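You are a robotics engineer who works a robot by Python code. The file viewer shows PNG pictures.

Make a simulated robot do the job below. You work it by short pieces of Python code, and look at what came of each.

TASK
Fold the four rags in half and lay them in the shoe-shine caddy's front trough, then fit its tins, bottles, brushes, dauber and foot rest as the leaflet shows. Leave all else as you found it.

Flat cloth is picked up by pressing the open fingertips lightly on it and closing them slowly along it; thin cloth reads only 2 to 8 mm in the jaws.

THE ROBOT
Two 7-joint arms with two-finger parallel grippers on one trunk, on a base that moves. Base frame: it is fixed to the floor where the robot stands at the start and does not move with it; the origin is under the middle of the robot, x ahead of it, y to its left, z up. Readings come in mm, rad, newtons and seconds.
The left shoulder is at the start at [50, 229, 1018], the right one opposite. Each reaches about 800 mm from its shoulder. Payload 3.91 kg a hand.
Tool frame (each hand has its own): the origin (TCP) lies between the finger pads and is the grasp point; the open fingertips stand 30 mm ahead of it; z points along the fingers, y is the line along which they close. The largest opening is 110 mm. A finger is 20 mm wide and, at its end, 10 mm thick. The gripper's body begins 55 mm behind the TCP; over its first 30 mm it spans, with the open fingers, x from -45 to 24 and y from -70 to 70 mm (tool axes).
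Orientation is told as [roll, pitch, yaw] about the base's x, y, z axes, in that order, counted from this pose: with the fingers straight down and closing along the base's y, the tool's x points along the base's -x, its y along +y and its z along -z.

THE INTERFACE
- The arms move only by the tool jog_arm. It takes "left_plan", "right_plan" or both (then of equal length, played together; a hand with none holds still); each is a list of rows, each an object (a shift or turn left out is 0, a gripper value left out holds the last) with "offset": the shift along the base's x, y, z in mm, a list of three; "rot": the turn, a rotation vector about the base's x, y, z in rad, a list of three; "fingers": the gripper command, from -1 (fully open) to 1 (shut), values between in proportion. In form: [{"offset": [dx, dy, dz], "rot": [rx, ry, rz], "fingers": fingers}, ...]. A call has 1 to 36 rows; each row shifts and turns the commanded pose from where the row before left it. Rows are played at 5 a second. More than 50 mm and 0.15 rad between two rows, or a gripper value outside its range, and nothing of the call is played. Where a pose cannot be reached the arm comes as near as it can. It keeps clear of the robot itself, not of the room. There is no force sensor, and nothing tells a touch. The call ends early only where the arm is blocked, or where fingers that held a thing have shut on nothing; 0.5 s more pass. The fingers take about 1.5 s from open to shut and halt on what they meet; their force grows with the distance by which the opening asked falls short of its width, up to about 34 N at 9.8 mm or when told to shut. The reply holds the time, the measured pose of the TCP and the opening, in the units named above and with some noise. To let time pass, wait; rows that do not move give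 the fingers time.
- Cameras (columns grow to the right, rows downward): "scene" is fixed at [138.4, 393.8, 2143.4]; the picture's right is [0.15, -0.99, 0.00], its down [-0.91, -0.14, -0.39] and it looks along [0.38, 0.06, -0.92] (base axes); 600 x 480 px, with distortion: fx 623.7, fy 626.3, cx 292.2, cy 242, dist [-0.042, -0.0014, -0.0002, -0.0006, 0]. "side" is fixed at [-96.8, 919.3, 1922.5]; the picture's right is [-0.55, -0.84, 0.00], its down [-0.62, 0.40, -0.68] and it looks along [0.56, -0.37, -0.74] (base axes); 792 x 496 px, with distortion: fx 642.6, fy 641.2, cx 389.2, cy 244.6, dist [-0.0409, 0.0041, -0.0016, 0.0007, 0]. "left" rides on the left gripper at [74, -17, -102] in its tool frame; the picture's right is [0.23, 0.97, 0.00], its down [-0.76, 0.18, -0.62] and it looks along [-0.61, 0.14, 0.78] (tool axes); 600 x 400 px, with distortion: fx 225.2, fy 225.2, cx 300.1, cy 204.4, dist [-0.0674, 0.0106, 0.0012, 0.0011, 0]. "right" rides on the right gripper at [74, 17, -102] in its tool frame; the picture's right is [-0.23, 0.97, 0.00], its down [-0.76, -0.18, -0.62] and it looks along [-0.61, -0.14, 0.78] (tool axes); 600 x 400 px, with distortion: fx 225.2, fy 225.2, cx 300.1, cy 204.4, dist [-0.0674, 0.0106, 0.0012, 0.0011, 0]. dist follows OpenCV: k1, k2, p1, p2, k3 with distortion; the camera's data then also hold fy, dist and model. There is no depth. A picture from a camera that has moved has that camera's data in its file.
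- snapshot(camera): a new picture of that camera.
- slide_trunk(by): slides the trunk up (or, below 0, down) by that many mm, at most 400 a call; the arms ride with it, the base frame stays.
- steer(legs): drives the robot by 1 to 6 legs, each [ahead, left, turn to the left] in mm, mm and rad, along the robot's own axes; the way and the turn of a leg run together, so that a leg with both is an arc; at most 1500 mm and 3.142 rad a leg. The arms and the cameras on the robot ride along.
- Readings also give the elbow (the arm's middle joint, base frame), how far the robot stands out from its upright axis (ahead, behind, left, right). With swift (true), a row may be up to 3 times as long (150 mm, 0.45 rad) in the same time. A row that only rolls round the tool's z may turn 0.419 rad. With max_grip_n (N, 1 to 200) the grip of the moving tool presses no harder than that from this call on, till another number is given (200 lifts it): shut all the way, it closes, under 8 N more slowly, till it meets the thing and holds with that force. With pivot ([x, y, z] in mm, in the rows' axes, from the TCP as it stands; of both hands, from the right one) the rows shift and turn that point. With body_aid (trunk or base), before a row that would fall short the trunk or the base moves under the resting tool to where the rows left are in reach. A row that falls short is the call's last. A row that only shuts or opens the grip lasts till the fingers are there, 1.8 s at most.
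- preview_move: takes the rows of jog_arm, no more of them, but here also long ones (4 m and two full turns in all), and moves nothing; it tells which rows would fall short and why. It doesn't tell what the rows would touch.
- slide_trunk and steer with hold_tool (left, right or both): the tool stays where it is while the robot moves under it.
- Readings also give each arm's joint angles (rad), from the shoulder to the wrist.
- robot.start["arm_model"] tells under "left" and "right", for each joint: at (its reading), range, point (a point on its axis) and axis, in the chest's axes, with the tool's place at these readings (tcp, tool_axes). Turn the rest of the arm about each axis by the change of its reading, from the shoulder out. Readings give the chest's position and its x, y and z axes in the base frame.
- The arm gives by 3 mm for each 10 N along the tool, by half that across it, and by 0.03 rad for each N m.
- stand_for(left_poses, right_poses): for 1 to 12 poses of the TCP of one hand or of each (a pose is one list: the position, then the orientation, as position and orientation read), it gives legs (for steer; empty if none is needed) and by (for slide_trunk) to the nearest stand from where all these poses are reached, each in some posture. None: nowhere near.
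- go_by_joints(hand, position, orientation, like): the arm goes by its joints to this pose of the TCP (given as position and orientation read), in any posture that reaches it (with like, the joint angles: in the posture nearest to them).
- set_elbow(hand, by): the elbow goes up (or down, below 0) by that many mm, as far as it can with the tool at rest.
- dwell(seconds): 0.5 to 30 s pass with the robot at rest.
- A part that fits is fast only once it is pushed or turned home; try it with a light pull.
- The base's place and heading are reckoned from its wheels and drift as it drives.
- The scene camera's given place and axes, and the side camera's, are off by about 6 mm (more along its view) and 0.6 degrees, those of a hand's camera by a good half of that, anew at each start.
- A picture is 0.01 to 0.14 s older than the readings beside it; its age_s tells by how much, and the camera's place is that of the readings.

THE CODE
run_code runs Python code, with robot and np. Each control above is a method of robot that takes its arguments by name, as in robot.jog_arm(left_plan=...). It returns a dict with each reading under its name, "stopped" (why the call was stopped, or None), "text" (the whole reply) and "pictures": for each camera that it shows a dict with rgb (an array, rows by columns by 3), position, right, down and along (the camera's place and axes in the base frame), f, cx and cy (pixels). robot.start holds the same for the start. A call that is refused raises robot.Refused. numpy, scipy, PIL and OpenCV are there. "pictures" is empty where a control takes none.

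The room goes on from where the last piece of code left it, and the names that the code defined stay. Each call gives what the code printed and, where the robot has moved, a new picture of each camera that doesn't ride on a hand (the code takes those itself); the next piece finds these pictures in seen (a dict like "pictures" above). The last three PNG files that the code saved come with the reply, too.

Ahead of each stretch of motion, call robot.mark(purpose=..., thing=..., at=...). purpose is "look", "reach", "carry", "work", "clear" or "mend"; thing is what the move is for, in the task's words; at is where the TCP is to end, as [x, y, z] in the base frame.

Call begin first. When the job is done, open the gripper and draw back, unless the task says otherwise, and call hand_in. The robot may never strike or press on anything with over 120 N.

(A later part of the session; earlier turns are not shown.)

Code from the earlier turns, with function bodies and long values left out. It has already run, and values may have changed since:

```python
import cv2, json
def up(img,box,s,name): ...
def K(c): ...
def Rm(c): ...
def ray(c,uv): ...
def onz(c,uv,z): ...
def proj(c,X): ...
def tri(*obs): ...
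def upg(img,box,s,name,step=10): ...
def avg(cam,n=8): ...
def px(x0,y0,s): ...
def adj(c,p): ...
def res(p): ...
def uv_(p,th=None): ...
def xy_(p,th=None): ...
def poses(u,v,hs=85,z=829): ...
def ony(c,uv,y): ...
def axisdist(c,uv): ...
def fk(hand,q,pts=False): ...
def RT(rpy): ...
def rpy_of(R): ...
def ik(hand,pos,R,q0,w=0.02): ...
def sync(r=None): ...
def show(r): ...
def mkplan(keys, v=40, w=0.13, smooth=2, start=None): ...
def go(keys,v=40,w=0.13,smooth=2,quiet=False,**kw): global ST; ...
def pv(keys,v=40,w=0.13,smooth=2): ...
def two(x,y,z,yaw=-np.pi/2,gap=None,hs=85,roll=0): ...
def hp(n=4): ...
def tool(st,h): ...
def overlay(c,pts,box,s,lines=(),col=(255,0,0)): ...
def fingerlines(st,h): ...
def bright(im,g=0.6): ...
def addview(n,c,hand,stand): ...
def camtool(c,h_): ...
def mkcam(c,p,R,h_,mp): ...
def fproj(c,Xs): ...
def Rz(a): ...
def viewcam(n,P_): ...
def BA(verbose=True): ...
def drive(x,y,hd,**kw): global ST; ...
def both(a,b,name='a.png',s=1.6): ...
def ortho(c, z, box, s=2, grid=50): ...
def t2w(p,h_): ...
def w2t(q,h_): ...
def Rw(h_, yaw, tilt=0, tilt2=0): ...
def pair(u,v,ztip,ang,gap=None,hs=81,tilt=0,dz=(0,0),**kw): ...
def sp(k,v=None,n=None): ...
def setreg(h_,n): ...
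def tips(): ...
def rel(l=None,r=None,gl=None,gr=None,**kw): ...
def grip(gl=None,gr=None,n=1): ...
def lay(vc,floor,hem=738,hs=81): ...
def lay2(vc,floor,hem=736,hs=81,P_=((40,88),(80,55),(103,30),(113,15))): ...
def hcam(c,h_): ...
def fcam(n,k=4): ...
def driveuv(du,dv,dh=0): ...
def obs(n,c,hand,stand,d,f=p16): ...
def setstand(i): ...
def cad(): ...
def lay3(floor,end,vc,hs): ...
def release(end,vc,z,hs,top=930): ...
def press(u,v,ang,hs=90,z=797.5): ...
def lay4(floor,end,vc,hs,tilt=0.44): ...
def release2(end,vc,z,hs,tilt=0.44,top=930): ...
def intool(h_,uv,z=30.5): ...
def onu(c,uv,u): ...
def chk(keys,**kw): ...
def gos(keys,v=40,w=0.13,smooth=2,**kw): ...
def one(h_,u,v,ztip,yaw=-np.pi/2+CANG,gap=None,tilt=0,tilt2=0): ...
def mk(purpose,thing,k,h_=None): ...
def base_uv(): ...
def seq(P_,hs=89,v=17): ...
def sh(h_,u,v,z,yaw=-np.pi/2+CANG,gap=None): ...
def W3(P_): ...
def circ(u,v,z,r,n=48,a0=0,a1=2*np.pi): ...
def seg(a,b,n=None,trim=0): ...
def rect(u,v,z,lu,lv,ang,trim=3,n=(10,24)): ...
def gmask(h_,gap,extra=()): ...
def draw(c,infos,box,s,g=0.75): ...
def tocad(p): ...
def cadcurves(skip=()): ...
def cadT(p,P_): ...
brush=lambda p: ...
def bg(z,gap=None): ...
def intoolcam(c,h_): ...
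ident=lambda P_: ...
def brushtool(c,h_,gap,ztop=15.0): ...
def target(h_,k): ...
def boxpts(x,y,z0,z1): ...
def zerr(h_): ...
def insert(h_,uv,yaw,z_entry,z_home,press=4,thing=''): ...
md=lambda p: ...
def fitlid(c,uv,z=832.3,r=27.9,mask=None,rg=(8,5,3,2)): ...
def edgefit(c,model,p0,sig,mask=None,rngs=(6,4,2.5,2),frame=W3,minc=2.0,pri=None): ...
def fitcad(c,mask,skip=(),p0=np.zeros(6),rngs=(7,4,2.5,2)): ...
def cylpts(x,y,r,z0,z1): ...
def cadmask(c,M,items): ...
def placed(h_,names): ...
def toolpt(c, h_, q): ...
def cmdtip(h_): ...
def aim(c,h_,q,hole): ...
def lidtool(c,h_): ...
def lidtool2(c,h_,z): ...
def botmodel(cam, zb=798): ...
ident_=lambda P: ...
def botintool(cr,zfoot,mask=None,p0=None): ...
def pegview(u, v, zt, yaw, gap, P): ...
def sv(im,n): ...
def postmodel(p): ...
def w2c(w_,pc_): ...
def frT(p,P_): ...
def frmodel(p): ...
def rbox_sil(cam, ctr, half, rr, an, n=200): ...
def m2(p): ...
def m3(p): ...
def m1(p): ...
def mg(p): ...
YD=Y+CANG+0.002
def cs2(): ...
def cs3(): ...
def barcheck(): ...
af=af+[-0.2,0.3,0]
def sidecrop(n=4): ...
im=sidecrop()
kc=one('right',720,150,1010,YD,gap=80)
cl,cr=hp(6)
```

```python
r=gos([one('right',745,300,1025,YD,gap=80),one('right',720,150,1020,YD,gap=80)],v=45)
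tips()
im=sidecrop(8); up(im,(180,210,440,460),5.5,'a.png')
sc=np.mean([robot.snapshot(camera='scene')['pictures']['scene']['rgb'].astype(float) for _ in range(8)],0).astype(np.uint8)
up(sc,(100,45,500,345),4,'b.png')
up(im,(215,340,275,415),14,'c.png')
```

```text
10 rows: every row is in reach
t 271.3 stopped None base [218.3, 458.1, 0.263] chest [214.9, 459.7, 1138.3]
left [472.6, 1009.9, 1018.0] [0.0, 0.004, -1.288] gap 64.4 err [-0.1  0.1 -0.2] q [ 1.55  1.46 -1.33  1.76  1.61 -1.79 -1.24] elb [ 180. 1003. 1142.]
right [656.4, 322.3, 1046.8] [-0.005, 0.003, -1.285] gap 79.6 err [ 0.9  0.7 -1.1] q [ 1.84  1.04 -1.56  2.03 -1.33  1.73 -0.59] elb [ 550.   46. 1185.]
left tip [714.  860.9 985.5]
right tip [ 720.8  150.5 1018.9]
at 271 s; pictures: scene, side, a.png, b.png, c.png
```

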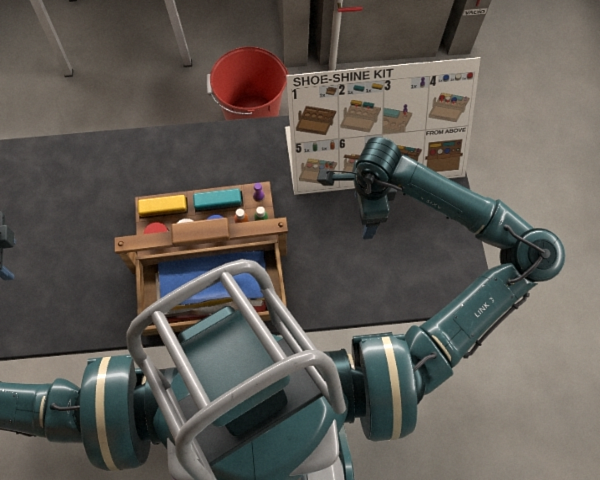

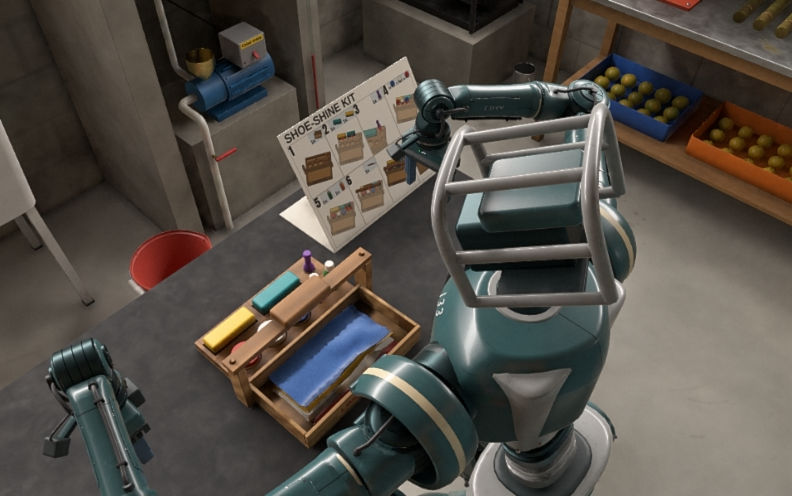

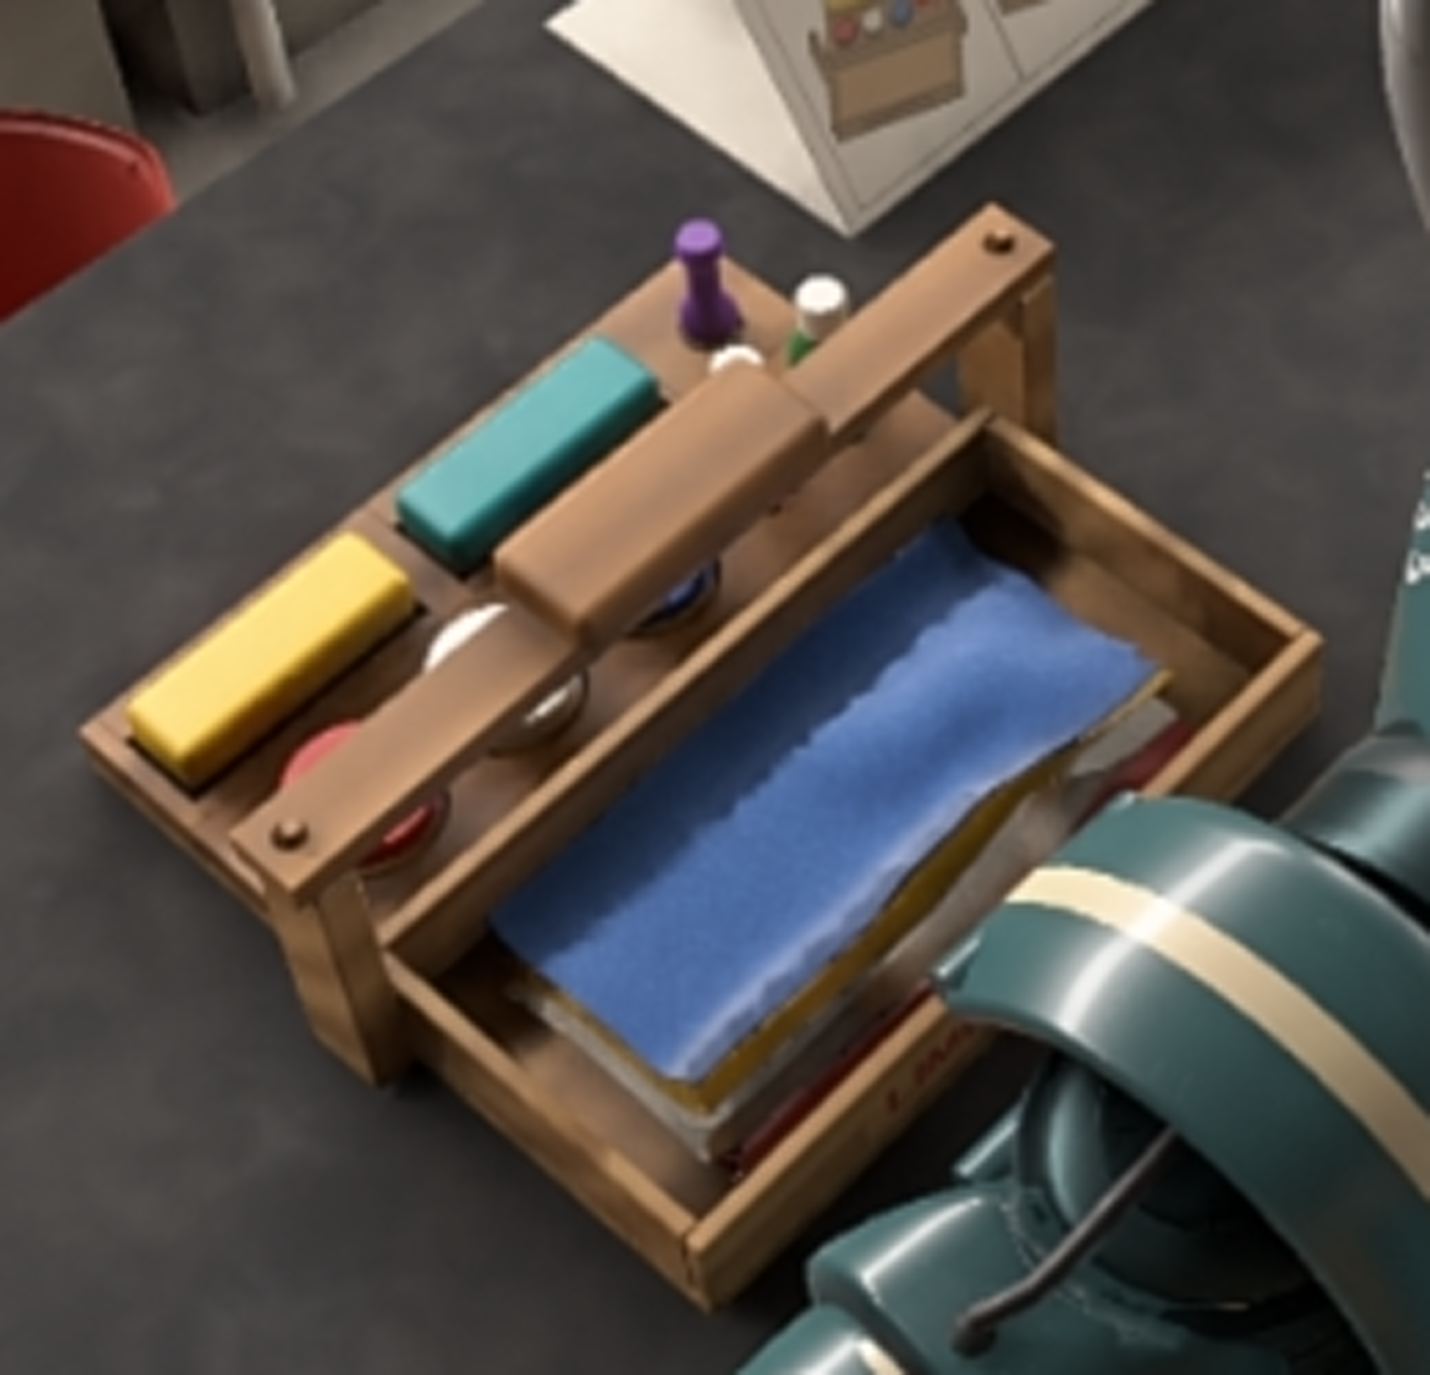

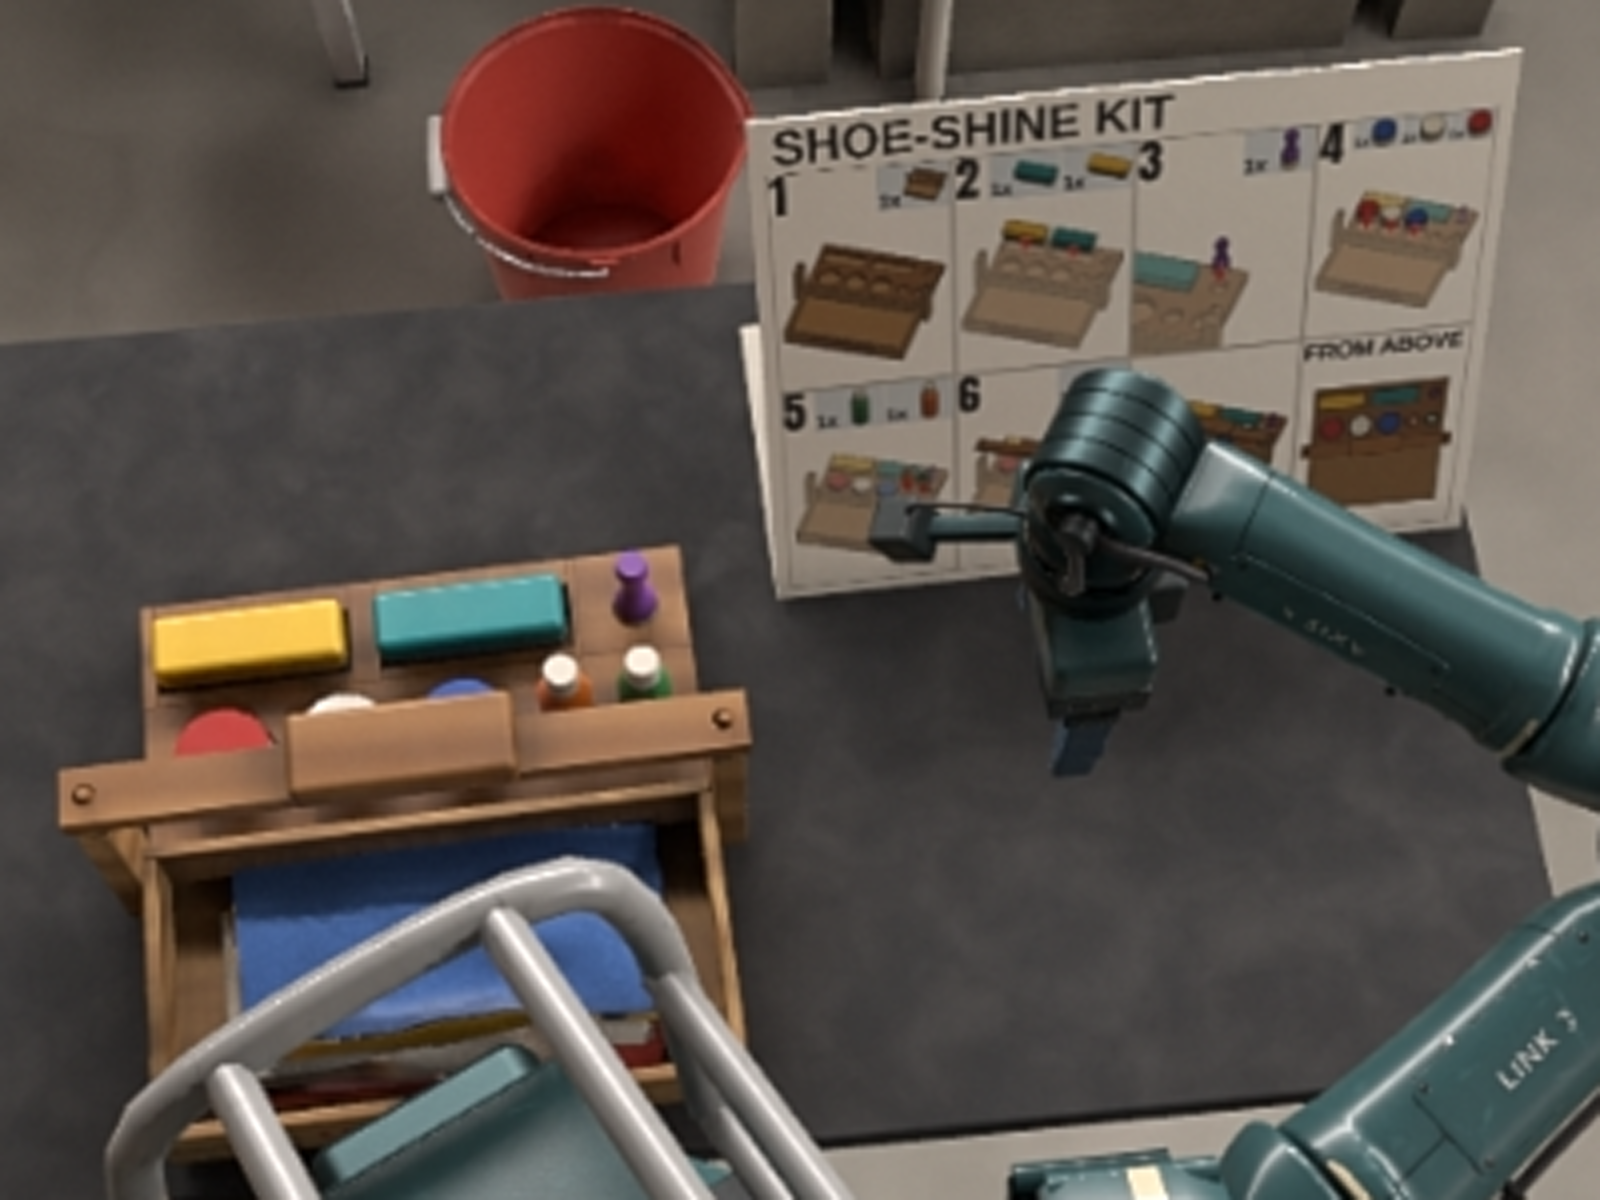

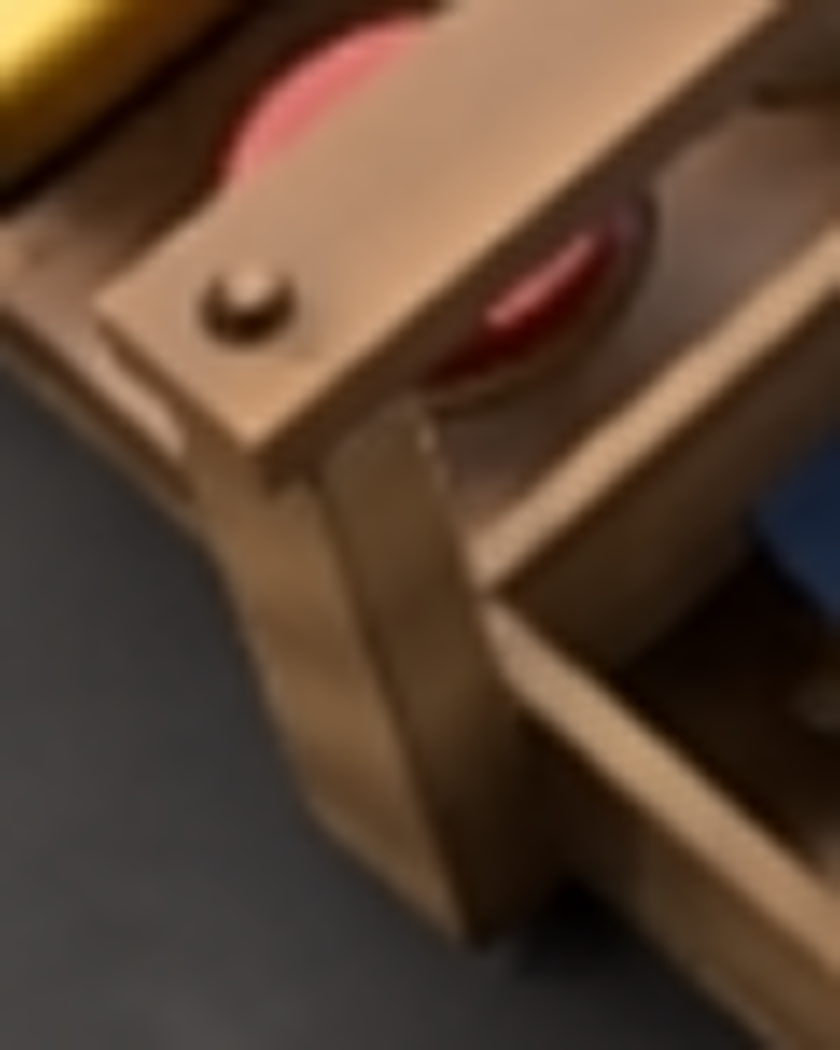

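```python
s0=robot.start['pictures']['scene']['rgb']; d0=robot.start['pictures']['side']['rgb']
sv(np.vstack([np.hstack([s0,sc,np.zeros((480,384,3),np.uint8)]),np.hstack([d0,im])]),'a.png')
```

```text
at 271 s; pictures: a.png
```

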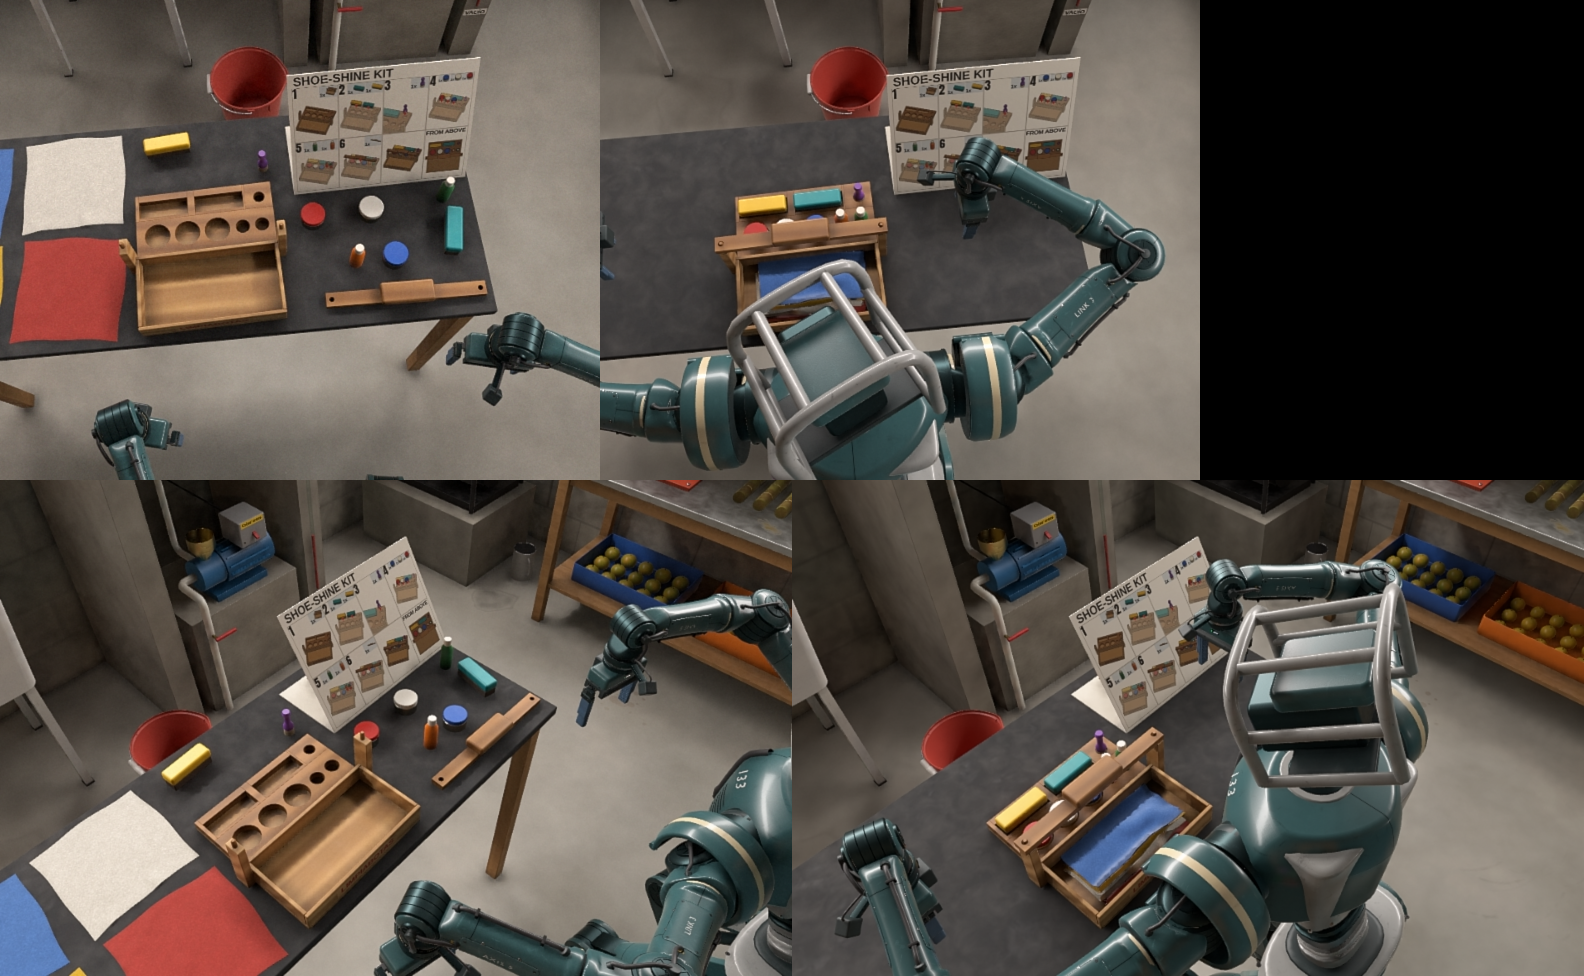

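Request:
hand_in()

```text
Handed in.
```

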